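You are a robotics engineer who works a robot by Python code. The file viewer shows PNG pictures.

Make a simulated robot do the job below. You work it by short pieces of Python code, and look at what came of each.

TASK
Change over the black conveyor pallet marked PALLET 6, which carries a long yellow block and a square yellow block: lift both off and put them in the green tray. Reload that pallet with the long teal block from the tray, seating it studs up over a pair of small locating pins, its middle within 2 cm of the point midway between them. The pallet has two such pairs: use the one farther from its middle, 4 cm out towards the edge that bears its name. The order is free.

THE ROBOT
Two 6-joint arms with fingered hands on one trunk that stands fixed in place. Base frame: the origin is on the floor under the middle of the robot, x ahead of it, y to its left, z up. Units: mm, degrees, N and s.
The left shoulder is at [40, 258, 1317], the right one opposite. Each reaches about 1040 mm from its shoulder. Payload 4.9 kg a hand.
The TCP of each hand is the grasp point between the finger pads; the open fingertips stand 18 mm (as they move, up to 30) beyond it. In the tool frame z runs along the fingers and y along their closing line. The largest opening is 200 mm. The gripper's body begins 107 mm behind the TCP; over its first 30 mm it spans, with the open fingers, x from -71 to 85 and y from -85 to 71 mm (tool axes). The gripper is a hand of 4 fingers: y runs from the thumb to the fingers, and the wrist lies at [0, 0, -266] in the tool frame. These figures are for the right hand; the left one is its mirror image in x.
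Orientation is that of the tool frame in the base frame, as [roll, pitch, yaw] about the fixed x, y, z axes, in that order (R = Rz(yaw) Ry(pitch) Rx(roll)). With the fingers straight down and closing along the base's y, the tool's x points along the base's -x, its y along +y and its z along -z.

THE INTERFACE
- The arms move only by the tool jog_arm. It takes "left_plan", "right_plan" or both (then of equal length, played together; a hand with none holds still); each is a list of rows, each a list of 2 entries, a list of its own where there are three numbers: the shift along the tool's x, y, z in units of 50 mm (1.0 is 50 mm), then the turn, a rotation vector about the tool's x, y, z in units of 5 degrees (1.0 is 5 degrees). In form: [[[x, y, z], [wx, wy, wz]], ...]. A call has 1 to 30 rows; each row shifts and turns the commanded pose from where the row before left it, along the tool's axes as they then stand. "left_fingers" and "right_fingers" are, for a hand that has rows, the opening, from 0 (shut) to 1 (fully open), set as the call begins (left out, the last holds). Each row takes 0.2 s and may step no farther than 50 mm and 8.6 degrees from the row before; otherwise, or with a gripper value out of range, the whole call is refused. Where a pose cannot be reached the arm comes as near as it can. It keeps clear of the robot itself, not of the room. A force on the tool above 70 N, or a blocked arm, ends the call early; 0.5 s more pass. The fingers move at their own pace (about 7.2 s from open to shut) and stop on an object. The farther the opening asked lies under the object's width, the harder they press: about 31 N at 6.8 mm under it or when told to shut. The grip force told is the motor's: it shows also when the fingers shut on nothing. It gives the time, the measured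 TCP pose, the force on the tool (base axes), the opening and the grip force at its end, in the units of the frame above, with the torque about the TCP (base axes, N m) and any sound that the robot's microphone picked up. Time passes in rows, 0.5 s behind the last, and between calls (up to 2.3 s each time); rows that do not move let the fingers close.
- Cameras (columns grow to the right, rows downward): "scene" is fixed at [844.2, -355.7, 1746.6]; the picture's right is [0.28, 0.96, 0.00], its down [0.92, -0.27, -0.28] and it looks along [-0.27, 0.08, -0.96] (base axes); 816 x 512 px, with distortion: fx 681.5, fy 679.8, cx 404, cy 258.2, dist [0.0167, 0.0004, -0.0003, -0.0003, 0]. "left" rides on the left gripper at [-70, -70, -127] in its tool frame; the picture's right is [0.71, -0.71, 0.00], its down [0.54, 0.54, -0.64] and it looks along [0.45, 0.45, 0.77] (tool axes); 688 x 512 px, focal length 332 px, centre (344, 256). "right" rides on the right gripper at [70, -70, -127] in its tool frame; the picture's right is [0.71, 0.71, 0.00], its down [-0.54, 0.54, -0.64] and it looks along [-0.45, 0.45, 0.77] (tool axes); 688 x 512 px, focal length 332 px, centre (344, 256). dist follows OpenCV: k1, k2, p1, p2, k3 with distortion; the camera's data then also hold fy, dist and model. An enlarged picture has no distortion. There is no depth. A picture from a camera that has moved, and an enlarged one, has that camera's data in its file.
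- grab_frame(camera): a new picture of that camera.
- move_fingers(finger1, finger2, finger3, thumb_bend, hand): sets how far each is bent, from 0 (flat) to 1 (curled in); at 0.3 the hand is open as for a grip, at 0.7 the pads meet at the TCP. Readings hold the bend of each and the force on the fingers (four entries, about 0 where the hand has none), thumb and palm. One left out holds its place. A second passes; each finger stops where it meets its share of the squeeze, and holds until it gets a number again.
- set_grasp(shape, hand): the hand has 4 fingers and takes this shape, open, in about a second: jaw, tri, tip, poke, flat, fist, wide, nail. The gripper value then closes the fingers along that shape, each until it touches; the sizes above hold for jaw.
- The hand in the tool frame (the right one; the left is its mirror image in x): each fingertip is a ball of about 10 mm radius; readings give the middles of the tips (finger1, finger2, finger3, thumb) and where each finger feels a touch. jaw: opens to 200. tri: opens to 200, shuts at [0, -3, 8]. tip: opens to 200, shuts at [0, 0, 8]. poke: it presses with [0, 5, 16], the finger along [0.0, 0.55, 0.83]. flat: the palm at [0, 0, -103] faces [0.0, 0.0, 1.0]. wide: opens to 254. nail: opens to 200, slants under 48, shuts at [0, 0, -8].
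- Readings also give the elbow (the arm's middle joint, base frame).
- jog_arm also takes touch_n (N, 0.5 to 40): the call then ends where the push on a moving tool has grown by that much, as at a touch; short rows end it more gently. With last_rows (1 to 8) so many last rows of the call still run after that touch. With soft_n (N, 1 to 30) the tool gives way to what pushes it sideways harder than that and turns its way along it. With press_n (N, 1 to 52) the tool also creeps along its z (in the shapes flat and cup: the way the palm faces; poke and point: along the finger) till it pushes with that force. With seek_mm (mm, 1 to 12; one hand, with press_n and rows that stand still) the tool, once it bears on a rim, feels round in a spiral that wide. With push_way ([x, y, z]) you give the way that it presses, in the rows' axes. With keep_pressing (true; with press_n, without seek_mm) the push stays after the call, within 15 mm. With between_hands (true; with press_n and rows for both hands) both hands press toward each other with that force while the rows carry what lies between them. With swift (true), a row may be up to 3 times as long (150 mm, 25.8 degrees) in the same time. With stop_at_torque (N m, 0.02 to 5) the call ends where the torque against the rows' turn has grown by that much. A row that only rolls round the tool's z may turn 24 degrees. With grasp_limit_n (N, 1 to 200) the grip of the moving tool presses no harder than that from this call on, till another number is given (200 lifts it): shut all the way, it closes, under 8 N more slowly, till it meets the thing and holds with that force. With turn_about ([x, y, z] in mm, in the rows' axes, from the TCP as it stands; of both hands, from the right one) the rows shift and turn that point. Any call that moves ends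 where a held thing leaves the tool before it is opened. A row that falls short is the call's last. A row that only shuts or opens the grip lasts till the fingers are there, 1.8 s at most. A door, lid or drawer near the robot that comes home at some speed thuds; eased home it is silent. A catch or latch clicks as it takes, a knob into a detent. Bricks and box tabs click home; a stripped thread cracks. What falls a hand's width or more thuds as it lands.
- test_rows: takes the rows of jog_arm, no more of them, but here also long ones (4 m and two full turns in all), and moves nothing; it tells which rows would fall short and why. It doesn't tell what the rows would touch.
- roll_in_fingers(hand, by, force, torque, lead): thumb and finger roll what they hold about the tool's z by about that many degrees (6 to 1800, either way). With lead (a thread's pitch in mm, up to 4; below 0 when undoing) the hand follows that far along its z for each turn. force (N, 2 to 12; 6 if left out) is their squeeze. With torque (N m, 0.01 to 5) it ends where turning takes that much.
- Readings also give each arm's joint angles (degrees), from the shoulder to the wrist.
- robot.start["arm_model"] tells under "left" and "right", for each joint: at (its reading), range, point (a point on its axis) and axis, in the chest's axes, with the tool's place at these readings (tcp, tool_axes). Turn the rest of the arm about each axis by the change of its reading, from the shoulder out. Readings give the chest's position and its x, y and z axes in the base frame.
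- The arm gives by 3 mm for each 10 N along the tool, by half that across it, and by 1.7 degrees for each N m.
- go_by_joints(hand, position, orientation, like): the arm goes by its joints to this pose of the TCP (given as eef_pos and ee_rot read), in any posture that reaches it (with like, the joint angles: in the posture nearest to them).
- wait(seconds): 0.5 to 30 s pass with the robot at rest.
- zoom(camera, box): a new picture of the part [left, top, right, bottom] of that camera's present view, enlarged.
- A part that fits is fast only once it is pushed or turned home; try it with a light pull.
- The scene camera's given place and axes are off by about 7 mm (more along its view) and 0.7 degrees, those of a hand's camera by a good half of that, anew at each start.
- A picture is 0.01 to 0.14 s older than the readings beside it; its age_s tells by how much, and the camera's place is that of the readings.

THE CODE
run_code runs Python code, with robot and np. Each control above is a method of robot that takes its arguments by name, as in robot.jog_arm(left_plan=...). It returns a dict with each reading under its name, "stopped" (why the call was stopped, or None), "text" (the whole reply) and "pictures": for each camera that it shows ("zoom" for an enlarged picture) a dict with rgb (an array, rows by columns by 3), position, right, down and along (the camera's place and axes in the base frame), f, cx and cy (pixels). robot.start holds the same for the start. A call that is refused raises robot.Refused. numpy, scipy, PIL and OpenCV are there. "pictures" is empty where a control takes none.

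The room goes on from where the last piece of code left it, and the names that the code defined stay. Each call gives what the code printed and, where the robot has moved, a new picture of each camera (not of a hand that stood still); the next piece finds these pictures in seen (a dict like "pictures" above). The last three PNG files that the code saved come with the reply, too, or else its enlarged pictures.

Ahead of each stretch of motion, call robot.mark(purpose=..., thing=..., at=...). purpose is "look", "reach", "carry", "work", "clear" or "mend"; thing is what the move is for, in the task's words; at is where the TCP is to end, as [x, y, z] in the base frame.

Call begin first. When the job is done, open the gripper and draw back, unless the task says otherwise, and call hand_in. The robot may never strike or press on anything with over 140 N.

Request:
begin()

```text
The code runs in /workdir/runs/start0.
time_s: 0.0
left_eef_pos: [737.3, -25.5, 1120.0]
left_ee_rot: [-179.9, 0.0, 158.8]
left_ft_force: [-0.3, 0.1, 0.1]
left_wrist_torque: [0.01, 0.02, -0.02]
left_finger_gap: 199.9
left_grasp_force: 0.0
left_shape: jaw
left_bend: [0.3, 0.3, 0.3, 0.3]
left_finger forces: [0.0, 0.0, 0.1, 0.0, 0.0, 0.0]
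left_fingertips: [[-109.9, 0.0, 7.7], [-0.1, 109.9, 8.5], [109.6, 0.1, 8.5], [-0.1, -109.9, 7.1]]
left_joint angles: [76.3, -23.3, 0.0, 34.5, 115.6, 146.1, -149.3]
left_elbow: [381.4, 114.0, 1267.6]
right_eef_pos: [503.1, -571.0, 1103.9]
right_ee_rot: [-180.0, 0.0, 158.7]
right_ft_force: [-0.4, 0.2, 0.2]
right_wrist_torque: [0.0, 0.01, 0.0]
right_finger_gap: 200.0
right_grasp_force: 0.0
right_shape: jaw
right_bend: [0.3, 0.3, 0.3, 0.3]
right_finger forces: [0.0, 0.0, 0.0, 0.0, 0.1, 0.0]
right_fingertips: [[109.2, 0.9, 7.5], [0.4, 109.5, 8.1], [-108.8, 0.1, 8.2], [-0.4, -110.1, 7.7]]
right_joint angles: [-15.3, 119.0, 0.0, 96.8, 141.7, -84.8, -38.0]
right_elbow: [121.1, -582.9, 1481.7]
chest position: [0.2, -1.3, 1314.8]
chest axes: [[1.0, 0.0, 0.0], [0.0, 1.0, 0.0], [0.0, 0.0, 1.0]]
at 0 s; pictures: scene, right, left
```

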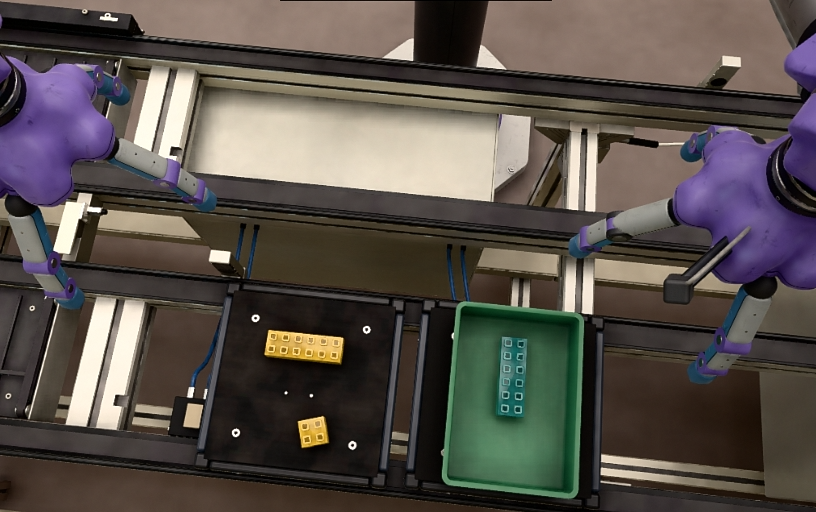

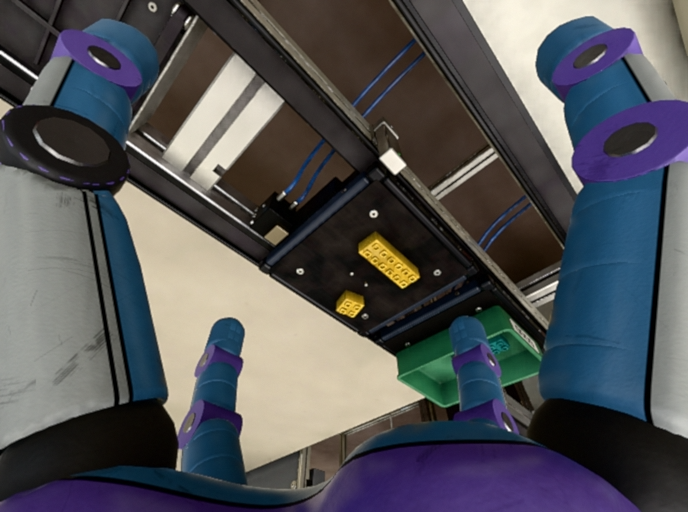

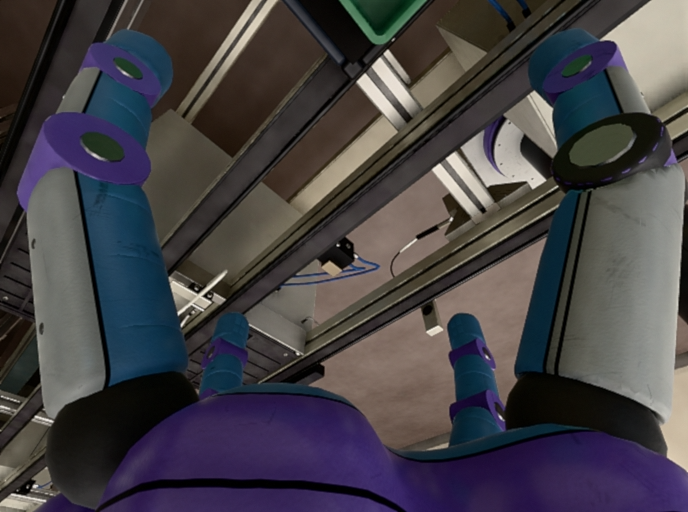

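```python
from PIL import Image
import json
print(robot.start.keys())
for k,v in robot.start['pictures'].items():
    print(k,{a:b for a,b in v.items() if a!='rgb'})
print(robot.start['arm_model'])
z1=robot.zoom(camera='scene',box=[190,270,420,500])
z2=robot.zoom(camera='scene',box=[400,280,630,510])
z3=robot.zoom(camera='right',box=[250,150,550,420])
for z in (z1,z2,z3):
    print(z['text'])
    print({a:b for a,b in z['pictures']['zoom'].items() if a!='rgb'}, z['pictures']['zoom']['rgb'].shape)
```

```text
dict_keys(['stopped', 'text', 'time_s', 'left_eef_pos', 'left_ee_rot', 'left_ft_force', 'left_wrist_torque', 'left_finger_gap', 'left_grasp_force', 'left_shape', 'left_bend', 'left_finger forces', 'left_fingertips', 'left_joint angles', 'left_elbow', 'right_eef_pos', 'right_ee_rot', 'right_ft_force', 'right_wrist_torque', 'right_finger_gap', 'right_grasp_force', 'right_shape', 'right_bend', 'right_finger forces', 'right_fingertips', 'right_joint angles', 'right_elbow', 'chest position', 'chest axes', 'pictures', 'arm_model'])
scene {'position': array([ 844.2, -355.7, 1746.6]), 'right': array([0.2812, 0.9597, 0.    ]), 'down': array([ 0.9215, -0.27  , -0.279 ]), 'along': array([-0.2678,  0.0785, -0.9603]), 'f': 681.5, 'cx': 404.0, 'cy': 258.2, 'fy': 679.8, 'dist': array([ 0.0167,  0.0004, -0.0003, -0.0003,  0.    ]), 'model': 'radial', 'age_s': 0.1}
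right {'position': array([ 411.9, -612.2, 1232.7]), 'right': array([-4.050e-01,  9.143e-01, -8.000e-04]), 'down': array([0.6996, 0.3104, 0.6437]), 'along': array([ 0.5888,  0.2602, -0.7653]), 'f': 332.1, 'cx': 344.0, 'cy': 256.0, 'age_s': 0.042}
left {'position': array([ 777.4, -116.8, 1245.6]), 'right': array([-9.151e-01, -4.032e-01,  2.000e-04]), 'down': array([-0.309 ,  0.7016,  0.6422]), 'along': array([-0.2591,  0.5875, -0.7666]), 'f': 332.1, 'cx': 344.0, 'cy': 256.0, 'age_s': 0.019}
{'left': {'at': [76.35, -23.28, 0.0, 34.52, 115.63, 146.05, -149.27], 'range': [[-66.0, 170.0], [-23.0, 147.0], [0.0, 0.0], [2.0, 144.0], [-164.0, 164.0], [-164.0, 164.0], [-172.0, 172.0]], 'point': [[40.0, 181.6, 0.0], [40.0, 258.1, 0.0], [139.9, 213.8, -24.3], [380.8, 110.6, -49.1], [501.7, 61.8, -32.0], [736.8, -26.3, 68.7], [736.8, -26.3, 13.7]], 'axis': [[0.0, -1.0, 0.0], [0.236, 0.0, 0.9717], [0.0, 0.0, 0.0], [-0.3841, -0.9186, 0.0933], [-0.8692, 0.3257, -0.372], [-0.5339, 0.6819, 0.5], [-0.0001, 0.0002, 1.0]], 'slides': [False, False, False, False, False, False, False], 'tcp': [736.9, -26.4, -197.0], 'tool_axes': [[-0.9323, 0.3618, -0.0002], [0.3618, 0.9323, -0.0002], [0.0001, -0.0002, -1.0]]}, 'right': {'at': [-15.32, 119.02, 0.0, 96.83, 141.72, -84.81, -37.95], 'range': [[-66.0, 170.0], [-23.0, 147.0], [0.0, 0.0], [2.0, 144.0], [-164.0, 164.0], [-164.0, 164.0], [-172.0, 172.0]], 'point': [[40.0, -181.7, 0.0], [40.0, -258.1, 0.0], [54.4, -356.0, 52.4], [119.4, -584.4, 165.9], [247.3, -599.6, 139.6], [502.3, -571.5, 53.6], [502.3, -571.5, -1.4]], 'axis': [[0.0, -1.0, 0.0], [-0.9645, 0.0, 0.2642], [0.0, 0.0, 0.0], [0.231, 0.4851, 0.8434], [0.9424, 0.104, -0.3179], [0.4441, -0.7435, -0.5], [0.0001, -0.0001, -1.0]], 'slides': [False, False, False, False, False, False, False], 'tcp':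 [502.3, -571.5, -212.1], 'tool_axes': [[-0.9323, 0.3616, -0.0002], [0.3616, 0.9323, -0.0001], [0.0001, -0.0001, -1.0]]}}
2.22 times; it has an f, cx and cy of its own
{'position': array([ 844.2, -355.7, 1746.6]), 'right': array([0.2812, 0.9597, 0.    ]), 'down': array([ 0.9215, -0.27  , -0.279 ]), 'along': array([-0.2678,  0.0785, -0.9603]), 'f': 1510.2, 'cx': 626.9, 'cy': -26.4, 'age_s': 0.1} (510, 816, 3)
2.22 times; it has an f, cx and cy of its own
{'position': array([ 844.2, -355.7, 1746.6]), 'right': array([0.2812, 0.9597, 0.    ]), 'down': array([ 0.9215, -0.27  , -0.279 ]), 'along': array([-0.2678,  0.0785, -0.9603]), 'f': 1510.6, 'cx': 162.3, 'cy': -48.6, 'age_s': 0.1} (510, 816, 3)
1.90 times; it has an f, cx and cy of its own
{'position': array([ 411.9, -612.2, 1232.7]), 'right': array([-4.050e-01,  9.143e-01, -8.000e-04]), 'down': array([0.6996, 0.3104, 0.6437]), 'along': array([ 0.5888,  0.2602, -0.7653]), 'f': 629.7, 'cx': 237.8, 'cy': 201.0, 'age_s': 0.042} (512, 688, 3)
at 0 s; pictures: 002_zoom.png, 003_zoom.png, 004_zoom.png
```

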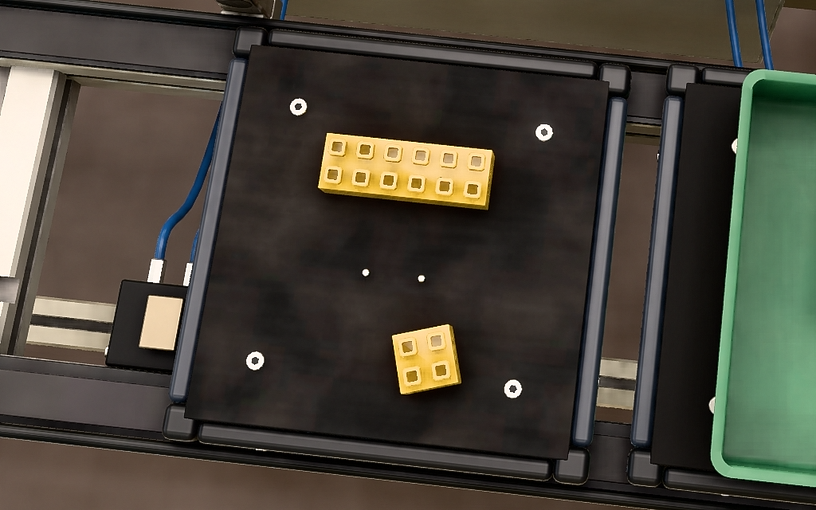

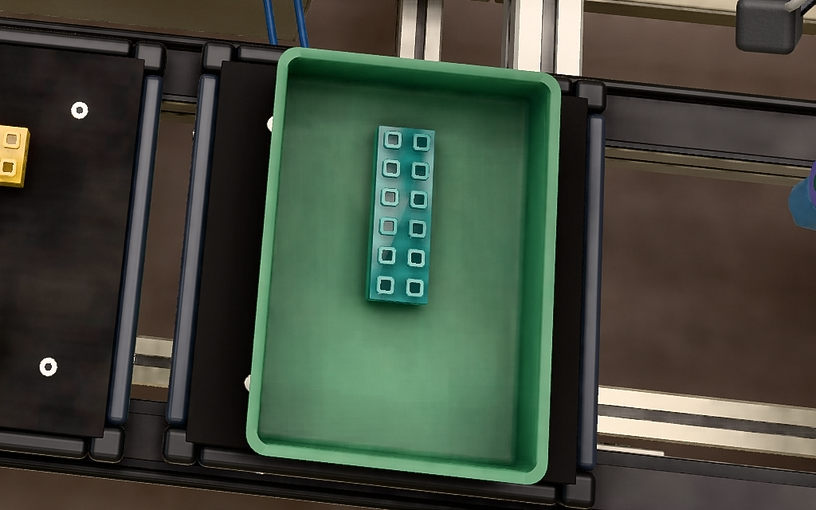

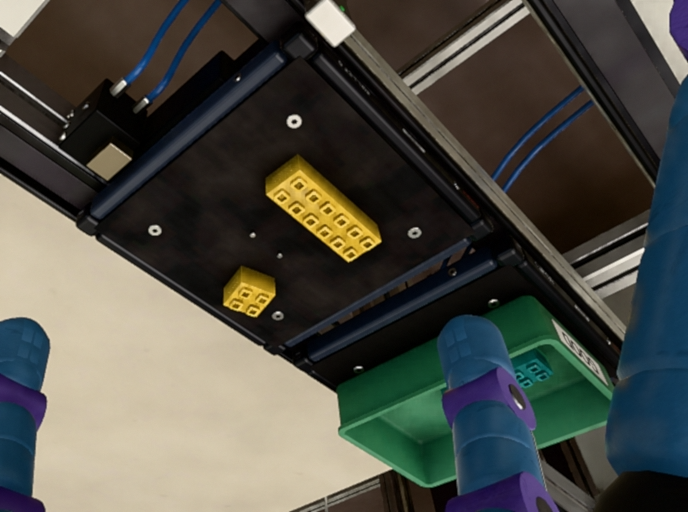

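```python
def Z(cam,box):
    return robot.zoom(camera=cam,box=box)['pictures']['zoom']
a1=Z('right',[370,160,490,280])
a2=Z('right',[325,220,435,330])
a3=Z('right',[460,290,560,380])
```

```text
at 0 s; pictures: 005_zoom.png, 006_zoom.png, 007_zoom.png
```

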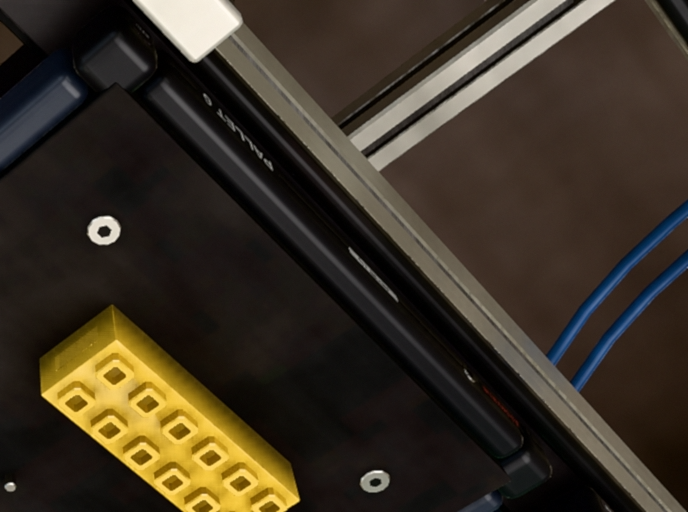

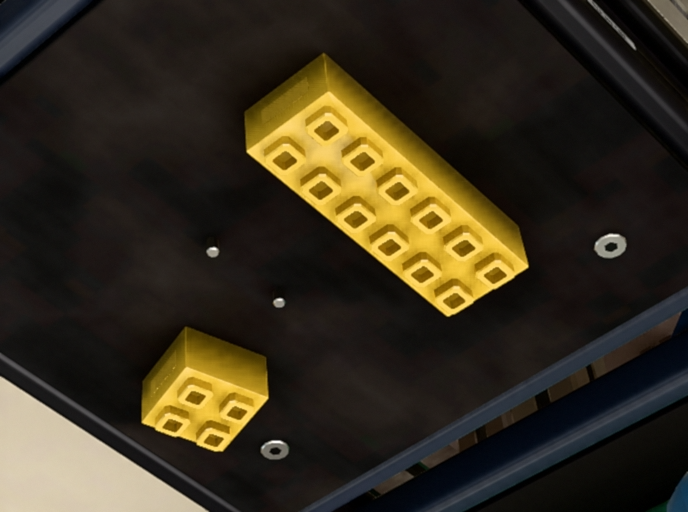

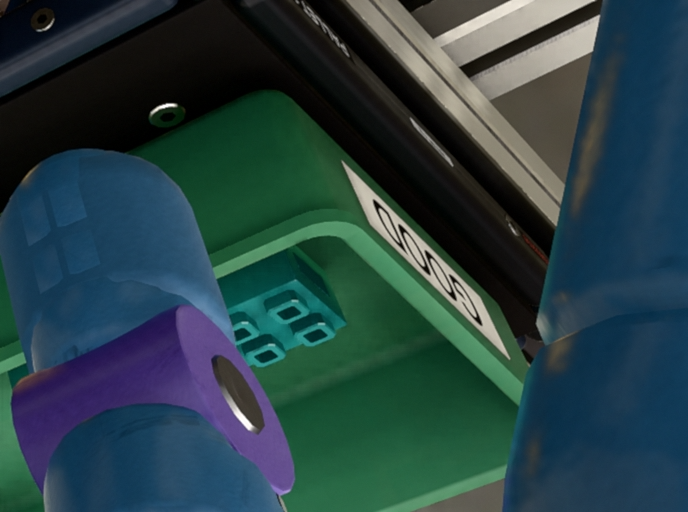

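```python
b1=Z('scene',[240,315,376,400])
b2=Z('scene',[240,380,376,465])
b3=Z('scene',[440,330,584,425])
for z in (a1,a2,a3,b1,b2,b3):
    print(z['f'],z['cx'],z['cy'],z['rgb'].shape)
```

```text
1416.8 -22.9 409.6 (512, 688, 3)
1545.6 176.4 167.6 (512, 688, 3)
1889.1 -600.4 -193.4 (512, 688, 3)
4082.8 982.4 -341.1 (510, 816, 3)
4086.7 982.7 -731.5 (510, 816, 3)
3650.6 -170.2 -385.3 (510, 816, 3)
at 0 s; pictures: 008_zoom.png, 009_zoom.png, 010_zoom.png
```

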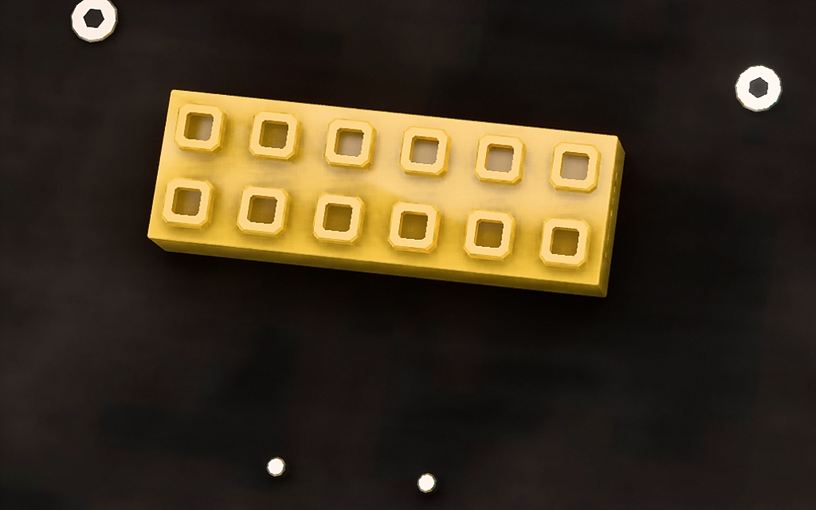

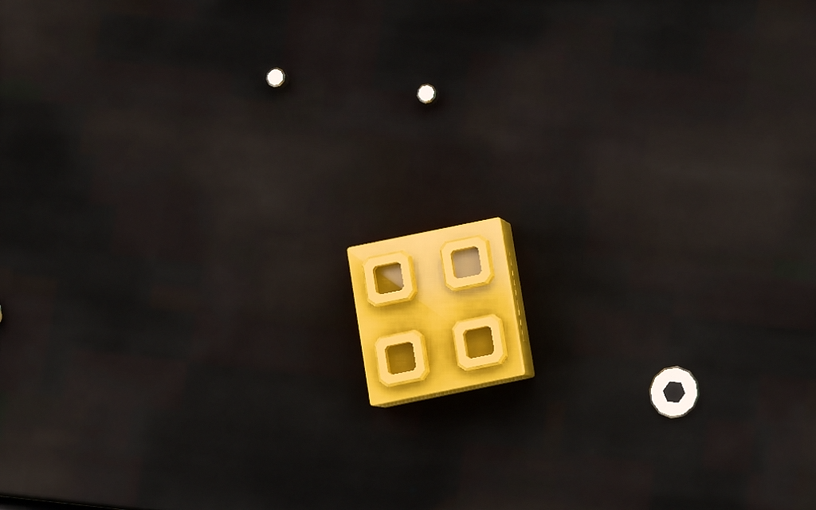

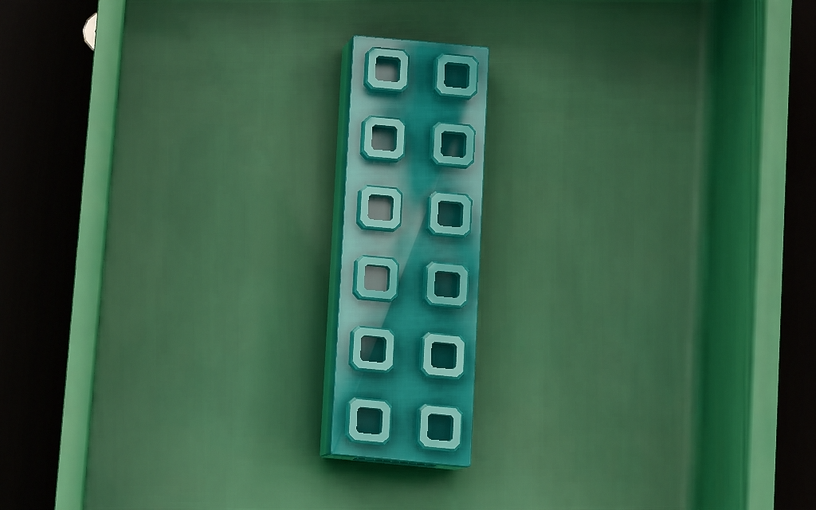

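```python
import cv2
from scipy.spatial.transform import Rotation as Rot
from scipy.optimize import least_squares
def ray(p,u,v):
    d=p['along']+p['right']*(u-p['cx'])/p['f']+p['down']*(v-p['cy'])/p.get('fy',p['f'])
    return np.array(p['position'],float),d/np.linalg.norm(d)
def onz(p,u,v,z):
    o,d=ray(p,u,v); return o+d*(z-o[2])/d[2]
def proj(p,X):
    d=np.array(X,float)-p['position']
    return np.array([p['cx']+p['f']*(d@p['right'])/(d@p['along']),p['cy']+p.get('fy',p['f'])*(d@p['down'])/(d@p['along'])]).T
def tri(*obs):
    A=np.zeros((3,3));b=np.zeros(3);rs=[]
    for p,u,v in obs:
        o,d=ray(p,u,v);M=np.eye(3)-np.outer(d,d);A+=M;b+=M@o;rs.append((o,M))
    X=np.linalg.solve(A,b)
    return X,[np.linalg.norm(M@(X-o)) for o,M in rs]
def blob(p,u,v,r=14,thr=None):
    g=p['rgb'].astype(float).mean(2)
    u0,v0=int(u),int(v)
    y0=max(v0-r,0);x0=max(u0-r,0)
    s=g[y0:v0+r+1,x0:u0+r+1]
    t=thr or (s.max()+np.percentile(s,10))/2
    m=(s>t).astype(np.uint8)
    cs,_=cv2.findContours(m,cv2.RETR_EXTERNAL,cv2.CHAIN_APPROX_NONE)
    c=max(cs,key=cv2.contourArea)
    mm=np.zeros_like(m);cv2.drawContours(mm,[c],-1,1,-1)
    ys,xs=np.nonzero(mm)
    return xs.mean()+x0,ys.mean()+y0
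np.set_printoptions(precision=1,suppress=True)
Z1=z1['pictures']['zoom'];Z2=z2['pictures']['zoom'];Z3=z3['pictures']['zoom']
pairs={'s1':((298,106),(294,121)),'s2':((544,132),(415,233)),'s3':((255,360),(155,230)),'s4':((513,389),(278,315))}
obs0={}
for k,(a,b) in pairs.items():
    a=blob(Z1,*a);b=blob(Z3,*b,r=9)
    obs0[k]=[(Z1,*a),(Z3,*b)]
obs0['p1']=[(b2,*blob(b2,275,77)),(a2,*blob(a2,212,251,9))]
obs0['p2']=[(b2,*blob(b2,426,93)),(a2,*blob(a2,279,302,9))]
obs0['L_a']=[(b1,172,90),(a2,329,92)]
obs0['L_b']=[(b1,617,136),(a2,528,266)]
obs0['L_c']=[(b1,148,237),(a2,247,151)]
obs0['L_d']=[(b1,599,284),(a2,449,316)]
obs0['S_a']=[(b2,347,248),(a2,187,367)]
obs0['S_b']=[(b2,500,217),(a2,268,397)]
obs0['S_c']=[(b2,370,404),(a2,142,423)]
obs0['T_b']=[(b3,488,48),(a3,346,323)]
obs0['T_s1']=[(b3,387,69),(a3,287,308)]
obs0['T_s2']=[(b3,457,75),(a3,316,334)]
P={}
for k,o in obs0.items():
    P[k],e=tri(*o);print(k,P[k],np.array(e))
for a,b in [('s1','s2'),('s3','s4'),('s1','s3'),('s2','s4'),('p1','p2'),('L_a','L_b'),('L_a','L_c'),('S_a','S_b')]:
    d=P[b]-P[a];print(a,b,np.linalg.norm(d).round(1),np.degrees(np.arctan2(d[1],d[0])).round(1))
```

```text
s1 [ 617.8 -487.4  864.3] [7.7 7.7]
s2 [ 672.5 -351.9  864.1] [8. 8.]
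s3 [ 754.6 -542.4  863.5] [8.2 8.2]
s4 [ 809.3 -406.9  861.7] [8.3 8.3]
p1 [ 724.2 -470.5  868.4] [8.3 8.3]
p2 [ 736.1 -440.8  868.6] [8.3 8.3]
L_a [ 642.3 -471.6  882.6] [8. 8.]
L_b [ 677.9 -383.2  882.5] [8.1 8.1]
L_c [ 671.7 -483.5  882.1] [8.1 8.1]
L_d [ 707.4 -394.6  882.4] [8.3 8.3]
S_a [ 763.9 -462.1  882.3] [8.6 8.6]
S_b [ 766.5 -430.6  882.1] [8.4 8.4]
S_c [ 795.5 -464.8  882.8] [8.6 8.6]
T_b [ 745.8 -161.6  895.7] [8.5 8.5]
T_s1 [ 744.2 -186.5  898.5] [8.4 8.4]
T_s2 [ 750.1 -171.3  899.6] [8.6 8.6]
s1 s2 146.1 68.0
s3 s4 146.2 68.0
s1 s3 147.4 -21.9
s2 s4 147.5 -21.9
p1 p2 32.0 68.1
L_a L_b 95.3 68.1
L_a L_c 31.7 -21.9
S_a S_b 31.5 85.3
at 0 s; pictures: none, as the robot has not moved
```

```python
c1=Z('scene',[0,40,240,320])
c2=Z('scene',[560,110,816,400])
AM=robot.start['arm_model'];CH=np.array(robot.start['chest position'])
def fk(q,side='right'):
    m=AM[side];T=np.eye(4);pts=[]
    for i in range(7):
        a=np.array(m['axis'][i],float);p=np.array(m['point'][i],float)
        pts.append((T@np.r_[p,1])[:3]+CH)
        if np.linalg.norm(a)<0.5: continue
        R=Rot.from_rotvec(a/np.linalg.norm(a)*np.radians(q[i]-m['at'][i])).as_matrix()
        M=np.eye(4);M[:3,:3]=R;M[:3,3]=p-R@p;T=T@M
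    return (T@np.r_[m['tcp'],1])[:3]+CH,T[:3,:3]@np.array(m['tool_axes']).T,pts
q0=np.array(AM['right']['at'])
for e in (2,5,10,15,20,30,40):
    q=q0.copy();q[3]=e;_,_,pts=fk(q);print(e,np.linalg.norm(pts[5]-pts[1]))
# tray
print('rim near-left',tri((Z2,290,52),(a3,345,215)))
for z in (915,925):
  for uv in [(280,45),(563,72),(546,486),(244,455)]:
    print(z,onz(Z2,*uv,z))
for uv in [(353,36),(488,48),(470,465),(331,455)]:
    print('teal',onz(b3,*uv,886))
for k,o in obs0.items(): print(k,onz(*o[0],P[k][2]))
```

```text
2 772.0442592831226
5 773.1437157028503
10 773.7996379100714
15 772.984086680532
20 770.6986192153595
30 761.7381900772098
40 746.986762705115
rim near-left (array([ 683.6, -230.1,  921.1]), [np.float64(8.70354406757337), np.float64(8.703544067573203)])
915 [ 683.6 -239.5  915. ]
915 [742.9 -92.1 915. ]
915 [ 946.1 -177.7  915. ]
915 [ 887.3 -323.8  915. ]
925 [ 685.5 -240.9  925. ]
925 [744.2 -95.2 925. ]
925 [ 944.9 -179.8  925. ]
925 [ 886.8 -324.2  925. ]
teal [ 739.1 -195.4  886. ]
teal [ 750.9 -165.6  886. ]
teal [ 841.  -201.3  886. ]
teal [ 829.9 -231.3  886. ]
s1 [ 622.  -493.9  864.3]
s2 [ 677.7 -358.1  864.1]
s3 [ 757.6 -550.2  863.5]
s4 [ 813.5 -414.1  861.7]
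p1 [ 728.2 -477.8  868.4]
p2 [ 740.4 -447.9  868.6]
L_a [ 646.6 -478.4  882.6]
L_b [ 682.9 -389.6  882.5]
L_c [ 675.8 -490.5  882.1]
L_d [ 712.3 -401.3  882.4]
S_a [ 767.9 -469.7  882.3]
S_b [ 770.7 -437.9  882.1]
S_c [ 799.3 -472.6  882.8]
T_b [ 751.9 -167.7  895.7]
T_s1 [ 750.3 -192.6  898.5]
T_s2 [ 756.3 -177.6  899.6]
at 0 s; pictures: 011_zoom.png, 012_zoom.png
```

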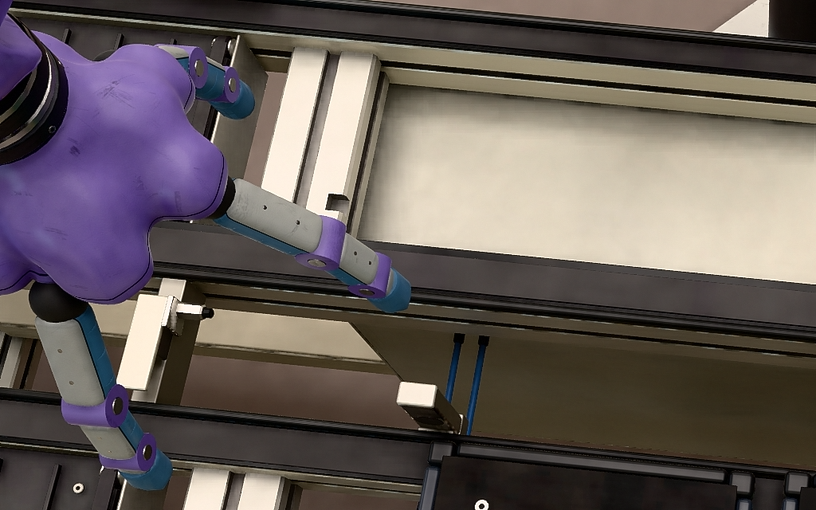

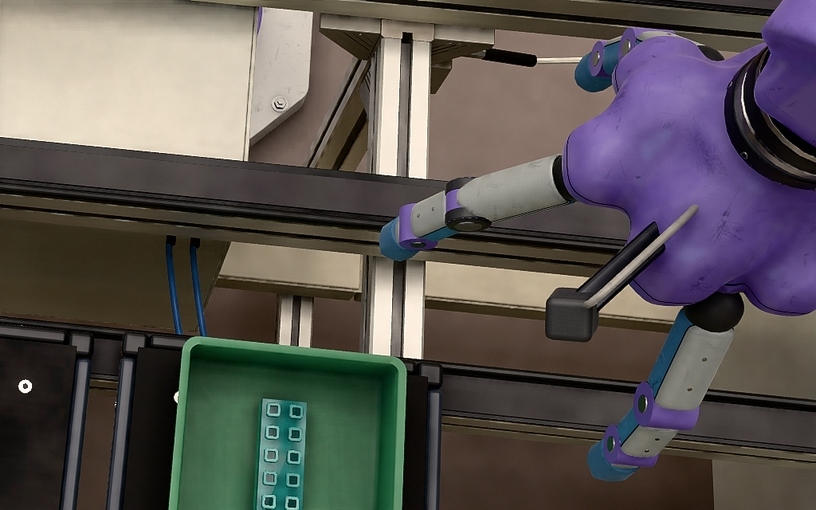

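```python
def pose(r,s='right'):
    return np.array(r[s+'_eef_pos'],float),Rot.from_euler('xyz',r[s+'_ee_rot'],degrees=True).as_matrix()
S0=robot.start['pictures']['scene']
tips=[];ims=[]
for s,idx in (('right',[0,1,2]),('left',[0,2,3])):
    p,R=pose(robot.start,s)
    for i in idx:
        X=p+R@np.array(robot.start[s+'_fingertips'][i])
        u,v=proj(S0,X)
        l=int(min(max(u-68,0),816-136));t=int(v-42)
        zz=Z('scene',[l,t,l+136,t+85])
        uv=proj(zz,X);rad=10*zz['f']/((X-zz['position'])@zz['along'])
        im=zz['rgb'].copy();cv2.circle(im,tuple(int(round(a)) for a in uv),int(rad),(255,0,0),1)
        x0=int(uv[0])-170;y0=int(uv[1])-170
        ims.append(im[y0:y0+340,x0:x0+340]);tips.append((X,zz,x0,y0,rad));print(s,i,X,uv,rad)
Image.fromarray(np.vstack([np.hstack(ims[:3]),np.hstack(ims[3:])])).save('tips.png')
```

```text
right 0 [ 401.7 -530.5 1096.4] [405.7 248.5] 55.992362172488946
right 1 [ 542.5 -468.8 1095.8] [410.7 256.6] 58.587134405258375
right 2 [ 604.5 -610.4 1095.7] [401.7 253.3] 61.12033069402982
left 0 [ 839.8  -65.3 1112.3] [418.5 256.9] 64.48821753540821
left 2 [ 635.1   14.2 1111.5] [417.2 251.8] 58.69833420107331
left 3 [ 697.6 -128.  1113.1] [412.9 257.8] 61.351328613127365
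at 0 s; pictures: tips.png
```

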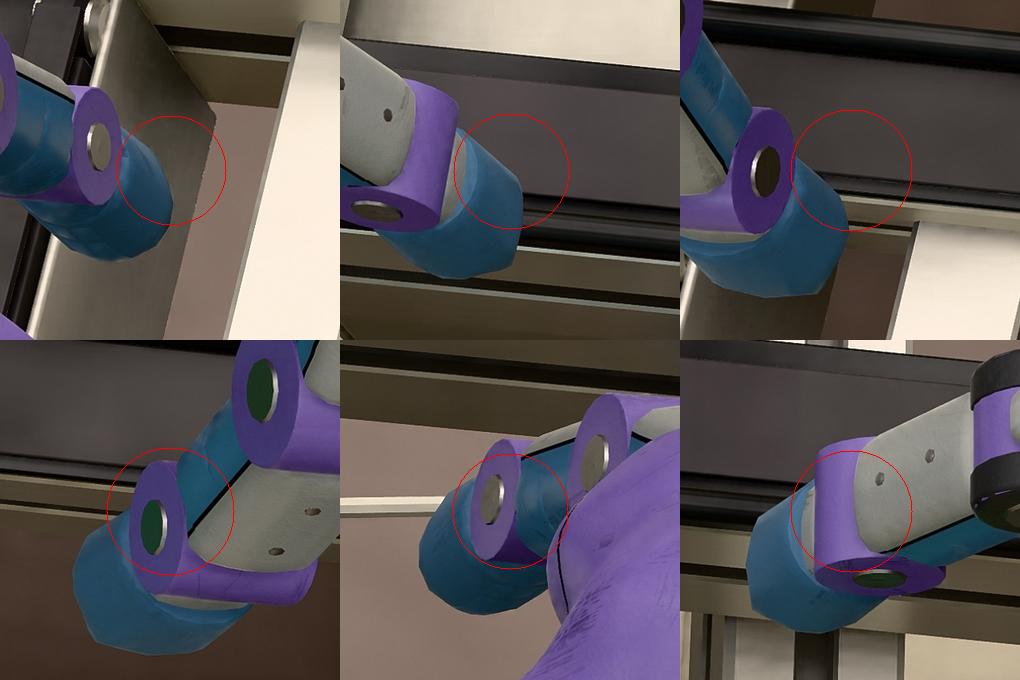

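```python
R0=robot.start['pictures']['right']
p,R=pose(robot.start)
print(R.T@(R0['position']-p), (R.T@np.array([R0['right'],R0['down'],R0['along']]).T).T*100)
ims=[];htips=[]
for i in range(4):
    X=p+R@np.array(robot.start['right_fingertips'][i])
    u,v=proj(R0,X);print(i,u,v)
    l=int(min(max(u-86,0),688-172));t=int(max(v-64,0))
    zz=Z('right',[l,t,l+172,t+128])
    im=zz['rgb'].copy()
    d=X-zz['position'];d/=np.linalg.norm(d);e1=np.cross(d,[0,0,1]);e1/=np.linalg.norm(e1);e2=np.cross(d,e1)
    c=np.array([proj(zz,X+10*(np.cos(a)*e1+np.sin(a)*e2)) for a in np.linspace(0,2*np.pi,60)])
    cv2.polylines(im,[c.round().astype(np.int32)],True,(255,0,0),1)
    ims.append(im);htips.append((X,zz))
Image.fromarray(np.vstack([np.hstack(ims[:2]),np.hstack(ims[2:])])).save('tips.png')
```

```text
[  70.   -71.5 -128.8] [[ 70.9  70.5   0.1]
 [-53.9  54.3 -64.4]
 [-45.4  45.6  76.5]]
0 563.3022015997661 62.88815275200969
1 462.74328834433425 328.41630613701153
2 228.18079132312027 327.53172819450936
3 128.70452613053288 57.90492543736431
at 0 s; pictures: tips.png
```

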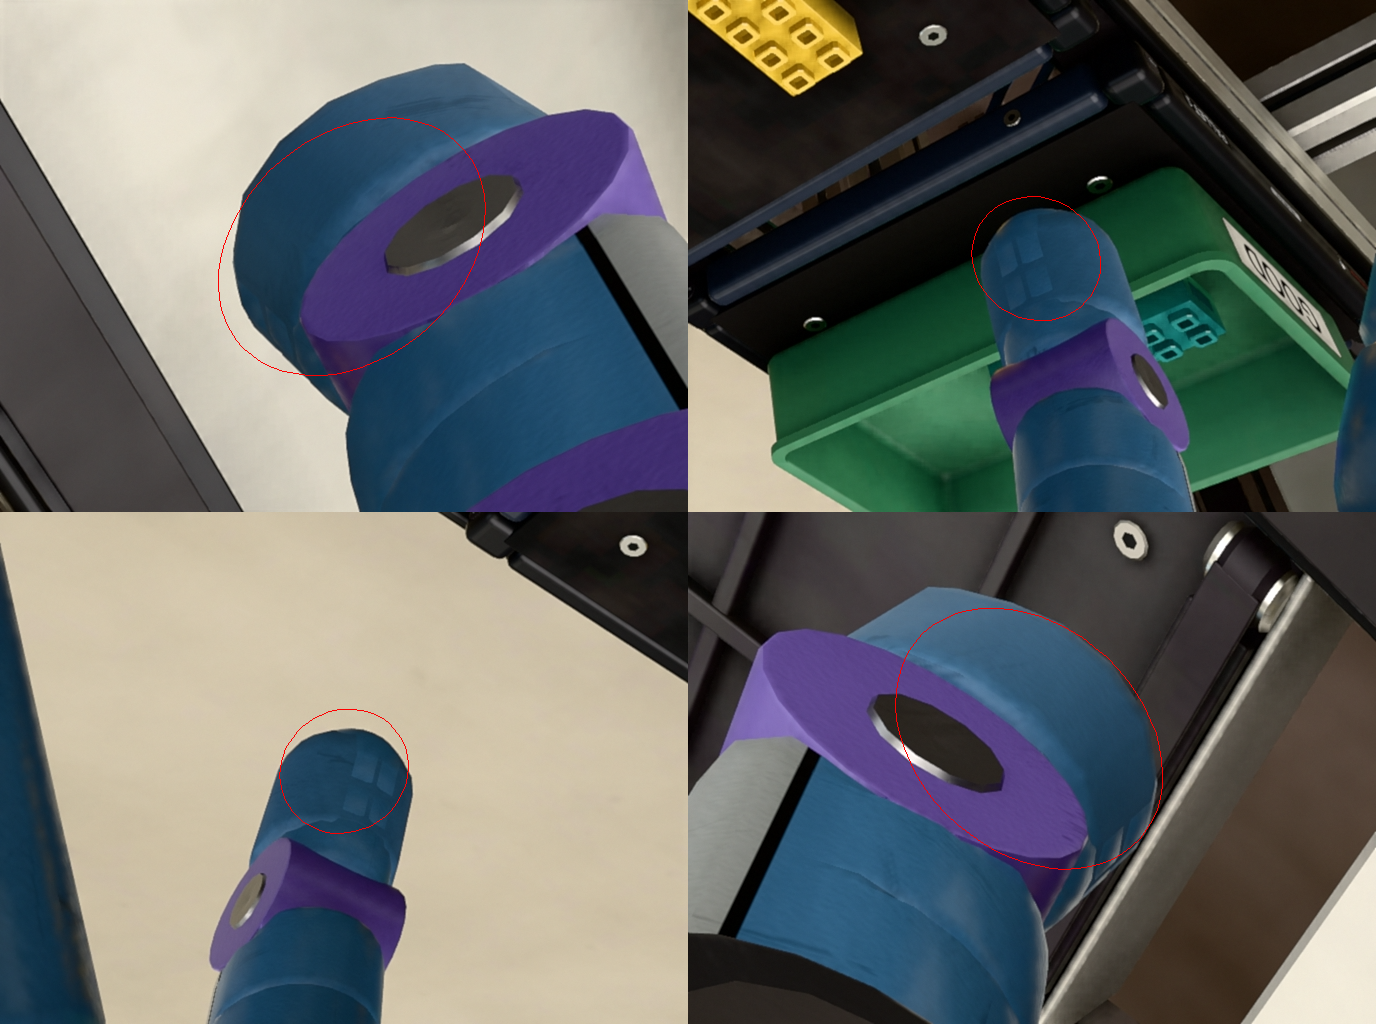

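```python
def camR(p):
    M=np.array([p['right'],p['down'],p['along']],float).T
    U,_,Vt=np.linalg.svd(M);return U@Vt
def isscene(p): return abs(p['position'][2]-1746.6)<0.2
def corr(p,x):
    c=x[:6] if isscene(p) else x[6:12]
    R=camR(p);R2=R@Rot.from_rotvec(np.radians(c[3:6])).as_matrix()
    q={k:p[k] for k in ('f','cx','cy','fy','rgb') if k in p}
    q.update(position=np.array(p['position'])+R@c[:3],right=R2[:,0],down=R2[:,1],along=R2[:,2]);return q
known=[]
for (X,zz,x0,y0,rad),uv in zip(tips,[(115,205),(123,220),(105,235),(138,250),(138,215),(130,231)]):
    known.append((X,zz,x0+uv[0],y0+uv[1],1.5))
known.append((htips[1][0],htips[1][1],1045-688,270,1.5))
known.append((htips[2][0],htips[2][1],346,790-512,1.5))
def rayres(p,u,v,X):
    o,d=ray(p,u,v);w=X-o;e=w-d*(w@d);return e,np.linalg.norm(w)
def bundle(obs,dists,levels,x0=None):
    keys=list(obs)
    X0=np.r_[np.zeros(12),np.concatenate([tri(*obs[k])[0] for k in keys])]
    def res(x):
        r=[x[:3]/[5,5,8],x[3:6]/0.6,x[6:9]/3,x[9:12]/0.35]
        Q={k:x[12+3*i:15+3*i] for i,k in enumerate(keys)}
        cache={}
        def C(p):
            if id(p) not in cache: cache[id(p)]=corr(p,x)
            return cache[id(p)]
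        for k in keys:
            for p,u,v in obs[k]:
                e,n=rayres(C(p),u,v,Q[k]);r.append(e/0.5)
        for X,p,u,v,s in known:
            r.append(rayres(C(p),u,v,X)[0]/s)
        for a,b,d,s in dists: r.append([(np.linalg.norm(Q[a]-Q[b])-d)/s])
        for L in levels:
            z=np.array([Q[k][2] for k in L]);r.append((z-z.mean())/0.3)
        return np.concatenate(r)
    s=least_squares(res,X0)
    return s.x[:12],{k:s.x[12+3*i:15+3*i] for i,k in enumerate(keys)},s.cost
levels=[['s1','s2','s3','s4'],['L_a','L_b','L_c','L_d','S_a','S_b','S_c'],['p1','p2']]
cx_,P,cost=bundle(obs0,[],levels)
print(cx_.round(2).tolist(),cost)
for k in P: print(k,P[k])
for a,b in [('s1','s2'),('s3','s4'),('s1','s3'),('s2','s4'),('p1','p2'),('L_a','L_b'),('L_a','L_c'),('S_a','S_b')]:
    d=P[b]-P[a];print(a,b,np.linalg.norm(d).round(1),np.degrees(np.arctan2(d[1],d[0])).round(1))
print('rim',tri((corr(Z2,cx_),290,52),(corr(a3,cx_),345,215)), tri((corr(Z2,cx_),252,448),(corr(htips[1][1],cx_),778-688,457)))
zt=P['T_b'][2]
for uv in [(280,45),(563,72),(546,486),(244,455)]:
    print('rim',onz(corr(Z2,cx_),*uv,920))
for uv in [(353,36),(488,48),(470,465),(331,455)]:
    print('teal',onz(corr(b3,cx_),*uv,zt))
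```

```text
[3.18, -5.69, 6.26, 0.31, 0.34, -0.14, -0.16, -2.39, 1.02, -0.08, -0.18, 0.35] 9.027070639235873
s1 [ 613.8 -482.   861.9]
s2 [ 669.2 -346.4  861.9]
s3 [ 749.3 -537.6  861.9]
s4 [ 804.5 -402.6  861.6]
p1 [ 719.7 -465.6  867. ]
p2 [ 731.8 -435.9  867.1]
L_a [ 638.3 -466.4  880.8]
L_b [ 674.4 -378.   880.8]
L_c [ 667.4 -478.4  880.7]
L_d [ 703.7 -389.6  880.8]
S_a [ 759.2 -457.4  880.8]
S_b [ 762.  -426.   880.8]
S_c [ 790.7 -460.3  880.9]
T_b [ 743.1 -156.7  895.4]
T_s1 [ 741.5 -181.6  898. ]
T_s2 [ 747.4 -166.5  899.3]
s1 s2 146.5 67.8
s3 s4 145.8 67.8
s1 s3 146.4 -22.3
s2 s4 146.5 -22.5
p1 p2 32.1 67.7
L_a L_b 95.5 67.8
L_a L_c 31.5 -22.4
S_a S_b 31.5 84.9
rim (array([ 681. , -224.8,  920. ]), [np.float64(0.7143961833829076), np.float64(0.7143961833826509)]) (array([ 875.1, -306.5,  918.8]), [np.float64(1.504952999860686), np.float64(1.5049529998606364)])
rim [ 676.2 -229.4  920. ]
rim [734.8 -83.  920. ]
rim [ 936.1 -168.1  920. ]
rim [ 878.  -312.8  920. ]
teal [ 731.6 -186.2  895.4]
teal [ 743.1 -156.8  895.4]
teal [ 832.  -192.1  895.4]
teal [ 821.  -221.6  895.4]
at 0 s; pictures: none, as the robot has not moved
```

```python
from scipy.spatial.transform import Slerp
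def Rdown(yaw,tilt=0,az=0):
    # fingers down, leaning so that they point 'tilt' degrees toward azimuth az
    R=Rot.from_euler('xyz',[180,0,yaw],degrees=True)
    ax=np.array([np.sin(np.radians(az)),-np.cos(np.radians(az)),0])
    return (Rot.from_rotvec(ax*np.radians(tilt))*R).as_matrix()
def rows_from(poses):
    rows=[]
    for (p0,Ra),(p1,Rb) in zip(poses[:-1],poses[1:]):
        rows.append([(Ra.T@(np.array(p1)-p0)/50).tolist(),(np.degrees(Rot.from_matrix(Ra.T@Rb).as_rotvec())/5).tolist()])
    return rows
def path(p0,Ra,pts,Rb,n,rot=(0,1),ease=True):
    C=np.array([p0]+list(pts),float)
    t=np.linspace(0,1,400)
    from math import comb
    m=len(C)-1
    B=sum(comb(m,i)*((1-t)**(m-i)*t**i)[:,None]*C[i] for i in range(m+1))
    L=np.r_[0,np.cumsum(np.linalg.norm(np.diff(B,axis=0),axis=1))]+1e-9*t
    k=(np.arange(n)+.5)/n
    w=np.minimum(1,np.minimum(k,1-k)/0.2) if ease else np.ones(n)
    s=np.r_[0,np.cumsum(w)]/w.sum()
    sl=Slerp([0,1],Rot.from_matrix([Ra,Rb]))
    out=[]
    for i,a in enumerate(s):
        p=np.array([np.interp(a*L[-1],L,B[:,j]) for j in range(3)])
        out.append((p,sl(np.clip((a-rot[0])/(rot[1]-rot[0]),0,1)).as_matrix()))
    return out
p0,Ra=pose(robot.start)
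print(Rdown(0,10,0)[:,2]*10)
for yaw in (67.7,-112.3):
    seq=[(p0,Ra),([671,-428,960],Rdown(yaw)),([671,-428,889],Rdown(yaw)),([700,-400,975],Rdown(yaw)),([834,-248,975],Rdown(yaw,9,-10)),([834,-248,903],Rdown(yaw,9,-10)),([810,-220,970],Rdown(yaw,9,-10)),([782,-189,960],Rdown(158.4,6,-22)),([782,-189,902],Rdown(158.4,6,-22))]
    seq=[(np.array(a,float),b) for a,b in seq]
    print(yaw,robot.test_rows(right_plan=rows_from(seq))['text'])
pl,Rl=pose(robot.start,'left')
print(robot.test_rows(left_plan=rows_from([(pl,Rl),(np.array([700,140,1140.]),Rl)]))['text'])
print('sensor',tri((corr(S0,cx_),221,257),(corr(R0,cx_),392,162)))
```

```text
[ 1.7 -0.  -9.8]
67.7 right hand would fall short: row 1, 2, 3, 4, 5, 6, 7, 8 (row 1: joint 2, 4 at its end (1 is at the shoulder); short by 114.0 mm and 39.0 degrees; another posture of the arm reaches the last pose)
right fingertips at the last pose, as now bent (base frame): [[680.0, -150.0, 883.0], [821.0, -88.0, 895.0], [882.0, -229.0, 906.0], [741.0, -292.0, 895.0]]
-112.3 right hand would fall short: row 1, 2, 3, 4, 5, 6, 7, 8 (row 1: joint 2, 4 at its end (1 is at the shoulder); short by 114.0 mm and 37.0 degrees; another posture of the arm reaches the last pose)
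right fingertips at the last pose, as now bent (base frame): [[680.0, -150.0, 883.0], [821.0, -88.0, 895.0], [882.0, -229.0, 906.0], [741.0, -292.0, 895.0]]
left hand would fall short: row 1 (row 1: joint 2, 5 at its end (1 is at the shoulder); short by 129.0 mm and 0.0 degrees; no clear posture reaches the last pose from here; it does with the tool turned by [-11.0, -28.0, 0.0] degrees about the base axes)
left fingertips at the last pose, as now bent (base frame): [[802.0, 99.0, 1132.0], [739.0, 242.0, 1132.0], [597.0, 179.0, 1132.0], [660.0, 37.0, 1132.0]]
sensor (array([ 530.2, -503.4,  891.7]), [np.float64(0.8233723854151057), np.float64(0.823372385415113)])
at 0 s; pictures: scene
```

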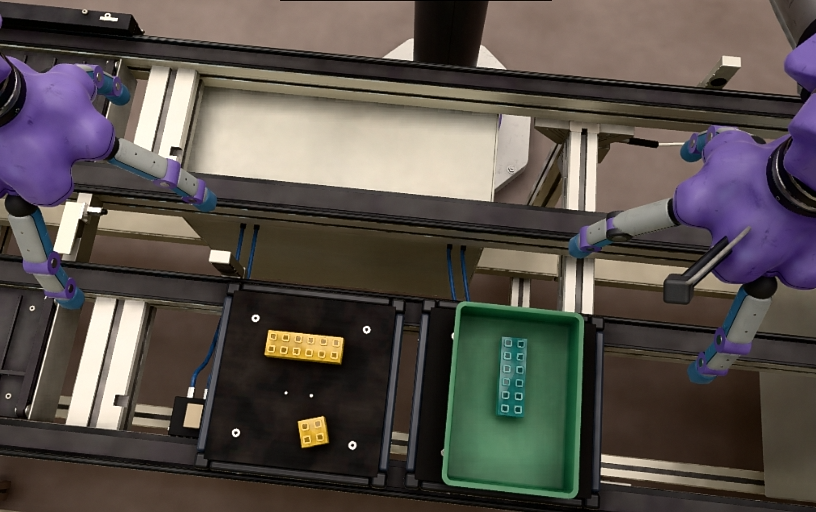

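```python
IDX=[0,1,3,4,5,6]
def _rod(a,t):
    K=np.array([[0,-a[2],a[1]],[a[2],0,-a[0]],[-a[1],a[0],0]]);return np.eye(3)+np.sin(t)*K+(1-np.cos(t))*K@K
MOD={}
for s in ('left','right'):
    m=AM[s];A=np.array(m['axis'],float)[IDX];A/=np.linalg.norm(A,axis=1)[:,None]
    MOD[s]=(A,np.array(m['point'],float)[IDX],np.array(m['at'])[IDX],np.array(m['range'])[IDX],np.array(m['tcp']),Rot.from_matrix(np.array(m['tool_axes']).T).as_matrix())
def fkj(q,s='right'):
    A,Pt,at,rg,tcp,Rt=MOD[s];R=np.eye(3);t=np.zeros(3);ax=[];pt=[]
    for i in range(6):
        ax.append(R@A[i]);pt.append(R@Pt[i]+t+CH)
        Ri=_rod(A[i],np.radians(q[i]-at[i]));t=t+R@(Pt[i]-Ri@Pt[i]);R=R@Ri
    p=R@tcp+t+CH;ax=np.array(ax);pt=np.array(pt)
    J=np.vstack([np.cross(ax,p-pt).T,ax.T*300])
    return p,R@Rt,J,pt
def ik(p,R,q,s='right',it=60):
    q=np.array(q,float)
    for _ in range(it):
        pp,RR,J,pt=fkj(q,s)
        e=np.r_[np.array(p)-pp,300*Rot.from_matrix(R@RR.T).as_rotvec()]
        if np.linalg.norm(e)<0.05: return q,True
        d=np.degrees(J.T@np.linalg.solve(J@J.T+25*np.eye(6),e))
        q+=d*min(1,25/np.abs(d).max())
    return q,False
rng=np.random.default_rng(0)
def allik(p,R,s='right',n=50):
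    rg=MOD[s][3];out=[]
    for _ in range(n):
        q,ok=ik(p,R,rng.uniform(rg[:,0],rg[:,1]),s)
        q=(q+180)%360-180
        if ok and np.all(q>=rg[:,0]) and np.all(q<=rg[:,1]) and not any(np.abs(q-o).max()<1 for o in out): out.append(q)
    return sorted(out,key=lambda q:tuple(q.round()))
for nm,p,R in [('start',p0,Ra),('Lup',[671,-428,960],Rdown(67.7)),('L',[671,-428,889],Rdown(67.7)),('tray',[834,-248,903],Rdown(67.7,10,-10)),('trayup',[834,-248,975],Rdown(67.7,10,-10)),('teal',[782,-189,902],Rdown(158.4,6,-22)),('sq',[776,-443,889],Rdown(175,6,-5))]:
    print(nm)
    for q in allik(p,R): print('   ',q,'elbow',fkj(q)[3][2])
print('left')
for q in allik(pl,Rl,'left'): print('   ',q,'elbow',fkj(q,'left')[3][2])
```

```text
start
    [-15.4 119.5  96.9 -86.9  84.6  93.2] elbow [ 120.6 -584.3 1482.9]
    [-15.4 119.5  96.9 142.  -84.6 -37.9] elbow [ 120.5 -584.3 1482.9]
Lup
    [  42.6   18.9   73.    84.  -157.8   84.8] elbow [ 303.5 -380.2 1077.3]
    [ 42.6  18.9  73.  126.8 157.8 127.6] elbow [ 303.5 -380.2 1077.3]
L
    [  38.6   18.    69.1   68.2 -139.3   69.1] elbow [ 287.3 -374.7 1058. ]
    [ 38.6  18.   69.1 141.3 139.3 142.2] elbow [ 287.3 -374.7 1058. ]
tray
    [ 64.   -1.5  28.4  27.9 -99.3  54.2] elbow [ 389.7 -249.6 1180.5]
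trayup
    [  65.1   -1.6   36.6   34.1 -112.2   60. ] elbow [ 392.4 -249.2 1187.7]
    [ 65.1  -1.6  36.6 140.7 112.2 166.7] elbow [ 392.4 -249.2 1187.7]
teal
    [  54.5   -6.9   45.8   32.4 -116.9  -24.7] elbow [ 360.7 -214.6 1126.2]
    [ 54.5  -6.9  45.8 134.1 116.9  76.9] elbow [ 360.7 -214.7 1126.2]
sq
    [  56.3   14.9   39.1   44.4 -109.9  -61.1] elbow [ 358.4 -355.6 1142.2]
    [ 56.3  14.9  39.1 153.5 109.9  47.9] elbow [ 358.4 -355.6 1142.3]
left
at 0 s; pictures: none, as the robot has not moved
```

```python
qs=np.array(robot.start['right_joint angles'])[IDX]
for p,R in [([671,-428,985],Rdown(67.7,8,-22.3)),([665,-440,1000],Rdown(67.7,12,-22.3))]:
  for qe in allik(p,R):
    print(qe)
    for t in np.linspace(0,1,9):
        pp,RR,J,pt=fkj(qs+(qe-qs)*t);d=np.array(p)-p0;d/=np.linalg.norm(d);w=pp-p0
        print('   ',pp,RR[:,2].round(2).tolist(),round(np.linalg.norm(w-d*(w@d))))
print(robot.test_rows(left_plan=rows_from(path(pl,Rl,[[772,50,1120],[785,130,1120]],Rdown(171),8)))['text'])
help(robot.go_by_joints);help(robot.mark)
```

```text
[  38.7   20.    83.3   80.  -153.2   82.7]
    [ 502.7 -573.1 1102.9] [0.0, -0.0, -1.0] 2
    [ 491.9 -612.4 1089.8] [0.03, 0.01, -1.0] 38
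    [ 488.5 -637.2 1064.2] [0.06, 0.01, -1.0] 73
    [ 495.6 -645.  1031.6] [0.08, 0.02, -1.0] 103
    [ 514.8 -634.6  998.4] [0.09, 0.02, -1.0] 122
    [ 545.4 -605.8  971.3] [0.1, 0.02, -1.0] 124
    [ 584.8 -560.   957. ] [0.1, 0.0, -0.99] 106
    [ 628.5 -499.6  960.4] [0.11, -0.02, -0.99] 65
    [ 671. -428.  985.] [0.13, -0.05, -0.99] 0
[ 38.7  20.   83.3 131.  153.2 133.7]
    [ 502.7 -573.1 1102.9] [0.0, -0.0, -1.0] 2
    [ 622.9 -535.4 1143.6] [0.53, 0.3, -0.8] 103
    [ 712.3 -564.4 1243.2] [0.9, 0.29, -0.32] 239
    [ 738.3 -656.2 1330.2] [0.99, -0.03, 0.13] 337
    [ 710.6 -765.8 1341.8] [0.83, -0.48, 0.3] 361
    [ 667.1 -829.1 1261.8] [0.56, -0.83, 0.1] 325
    [ 643.7 -795.1 1129.3] [0.33, -0.88, -0.35] 262
    [ 651.1 -651.  1015.6] [0.2, -0.59, -0.79] 164
    [ 671. -428.  985.] [0.13, -0.05, -0.99] 0
[  36.3   22.6   88.6   79.6 -150.5   81.5]
    [ 502.7 -573.1 1102.9] [0.0, -0.0, -1.0] 2
    [ 491.1 -607.8 1088.1] [0.03, 0.01, -1.0] 36
    [ 487.8 -629.  1063.2] [0.06, 0.01, -1.0] 68
    [ 495.4 -634.9 1033.2] [0.08, 0.01, -1.0] 95
    [ 514.7 -624.8 1003.9] [0.1, 0.0, -0.99] 112
    [ 544.6 -598.7  981.1] [0.12, -0.01, -0.99] 114
    [ 582.6 -557.8  970.3] [0.14, -0.02, -0.99] 97
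    [ 624.4 -504.   975.7] [0.16, -0.05, -0.99] 59
    [ 665. -440. 1000.] [0.19, -0.08, -0.98] 0
[ 36.3  22.6  88.6 135.1 150.5 137. ]
    [ 502.7 -573.1 1102.9] [0.0, -0.0, -1.0] 2
    [ 619.3 -528.  1140.3] [0.51, 0.31, -0.8] 94
    [ 708.5 -547.7 1237.7] [0.89, 0.31, -0.34] 227
    [ 738.5 -631.1 1326.5] [0.99, 0.02, 0.11] 328
    [ 716.2 -737.1 1345.3] [0.86, -0.42, 0.29] 358
    [ 675.5 -804.3 1275.1] [0.61, -0.78, 0.11] 325
    [ 650.3 -780.9 1149.7] [0.4, -0.86, -0.31] 258
    [ 652.1 -650.4 1036.6] [0.27, -0.6, -0.76] 158
    [ 665. -440. 1000.] [0.19, -0.08, -0.98] 0
every row is in reach
left fingertips at the last pose, as now bent (base frame): [[893.0, 112.0, 1112.0], [802.0, 238.0, 1112.0], [676.0, 146.0, 1112.0], [767.0, 20.0, 1112.0]]
Help on function call in module __main__:

call(**given)

Help on function call in module __main__:

call(**given)
at 0 s; pictures: scene
```

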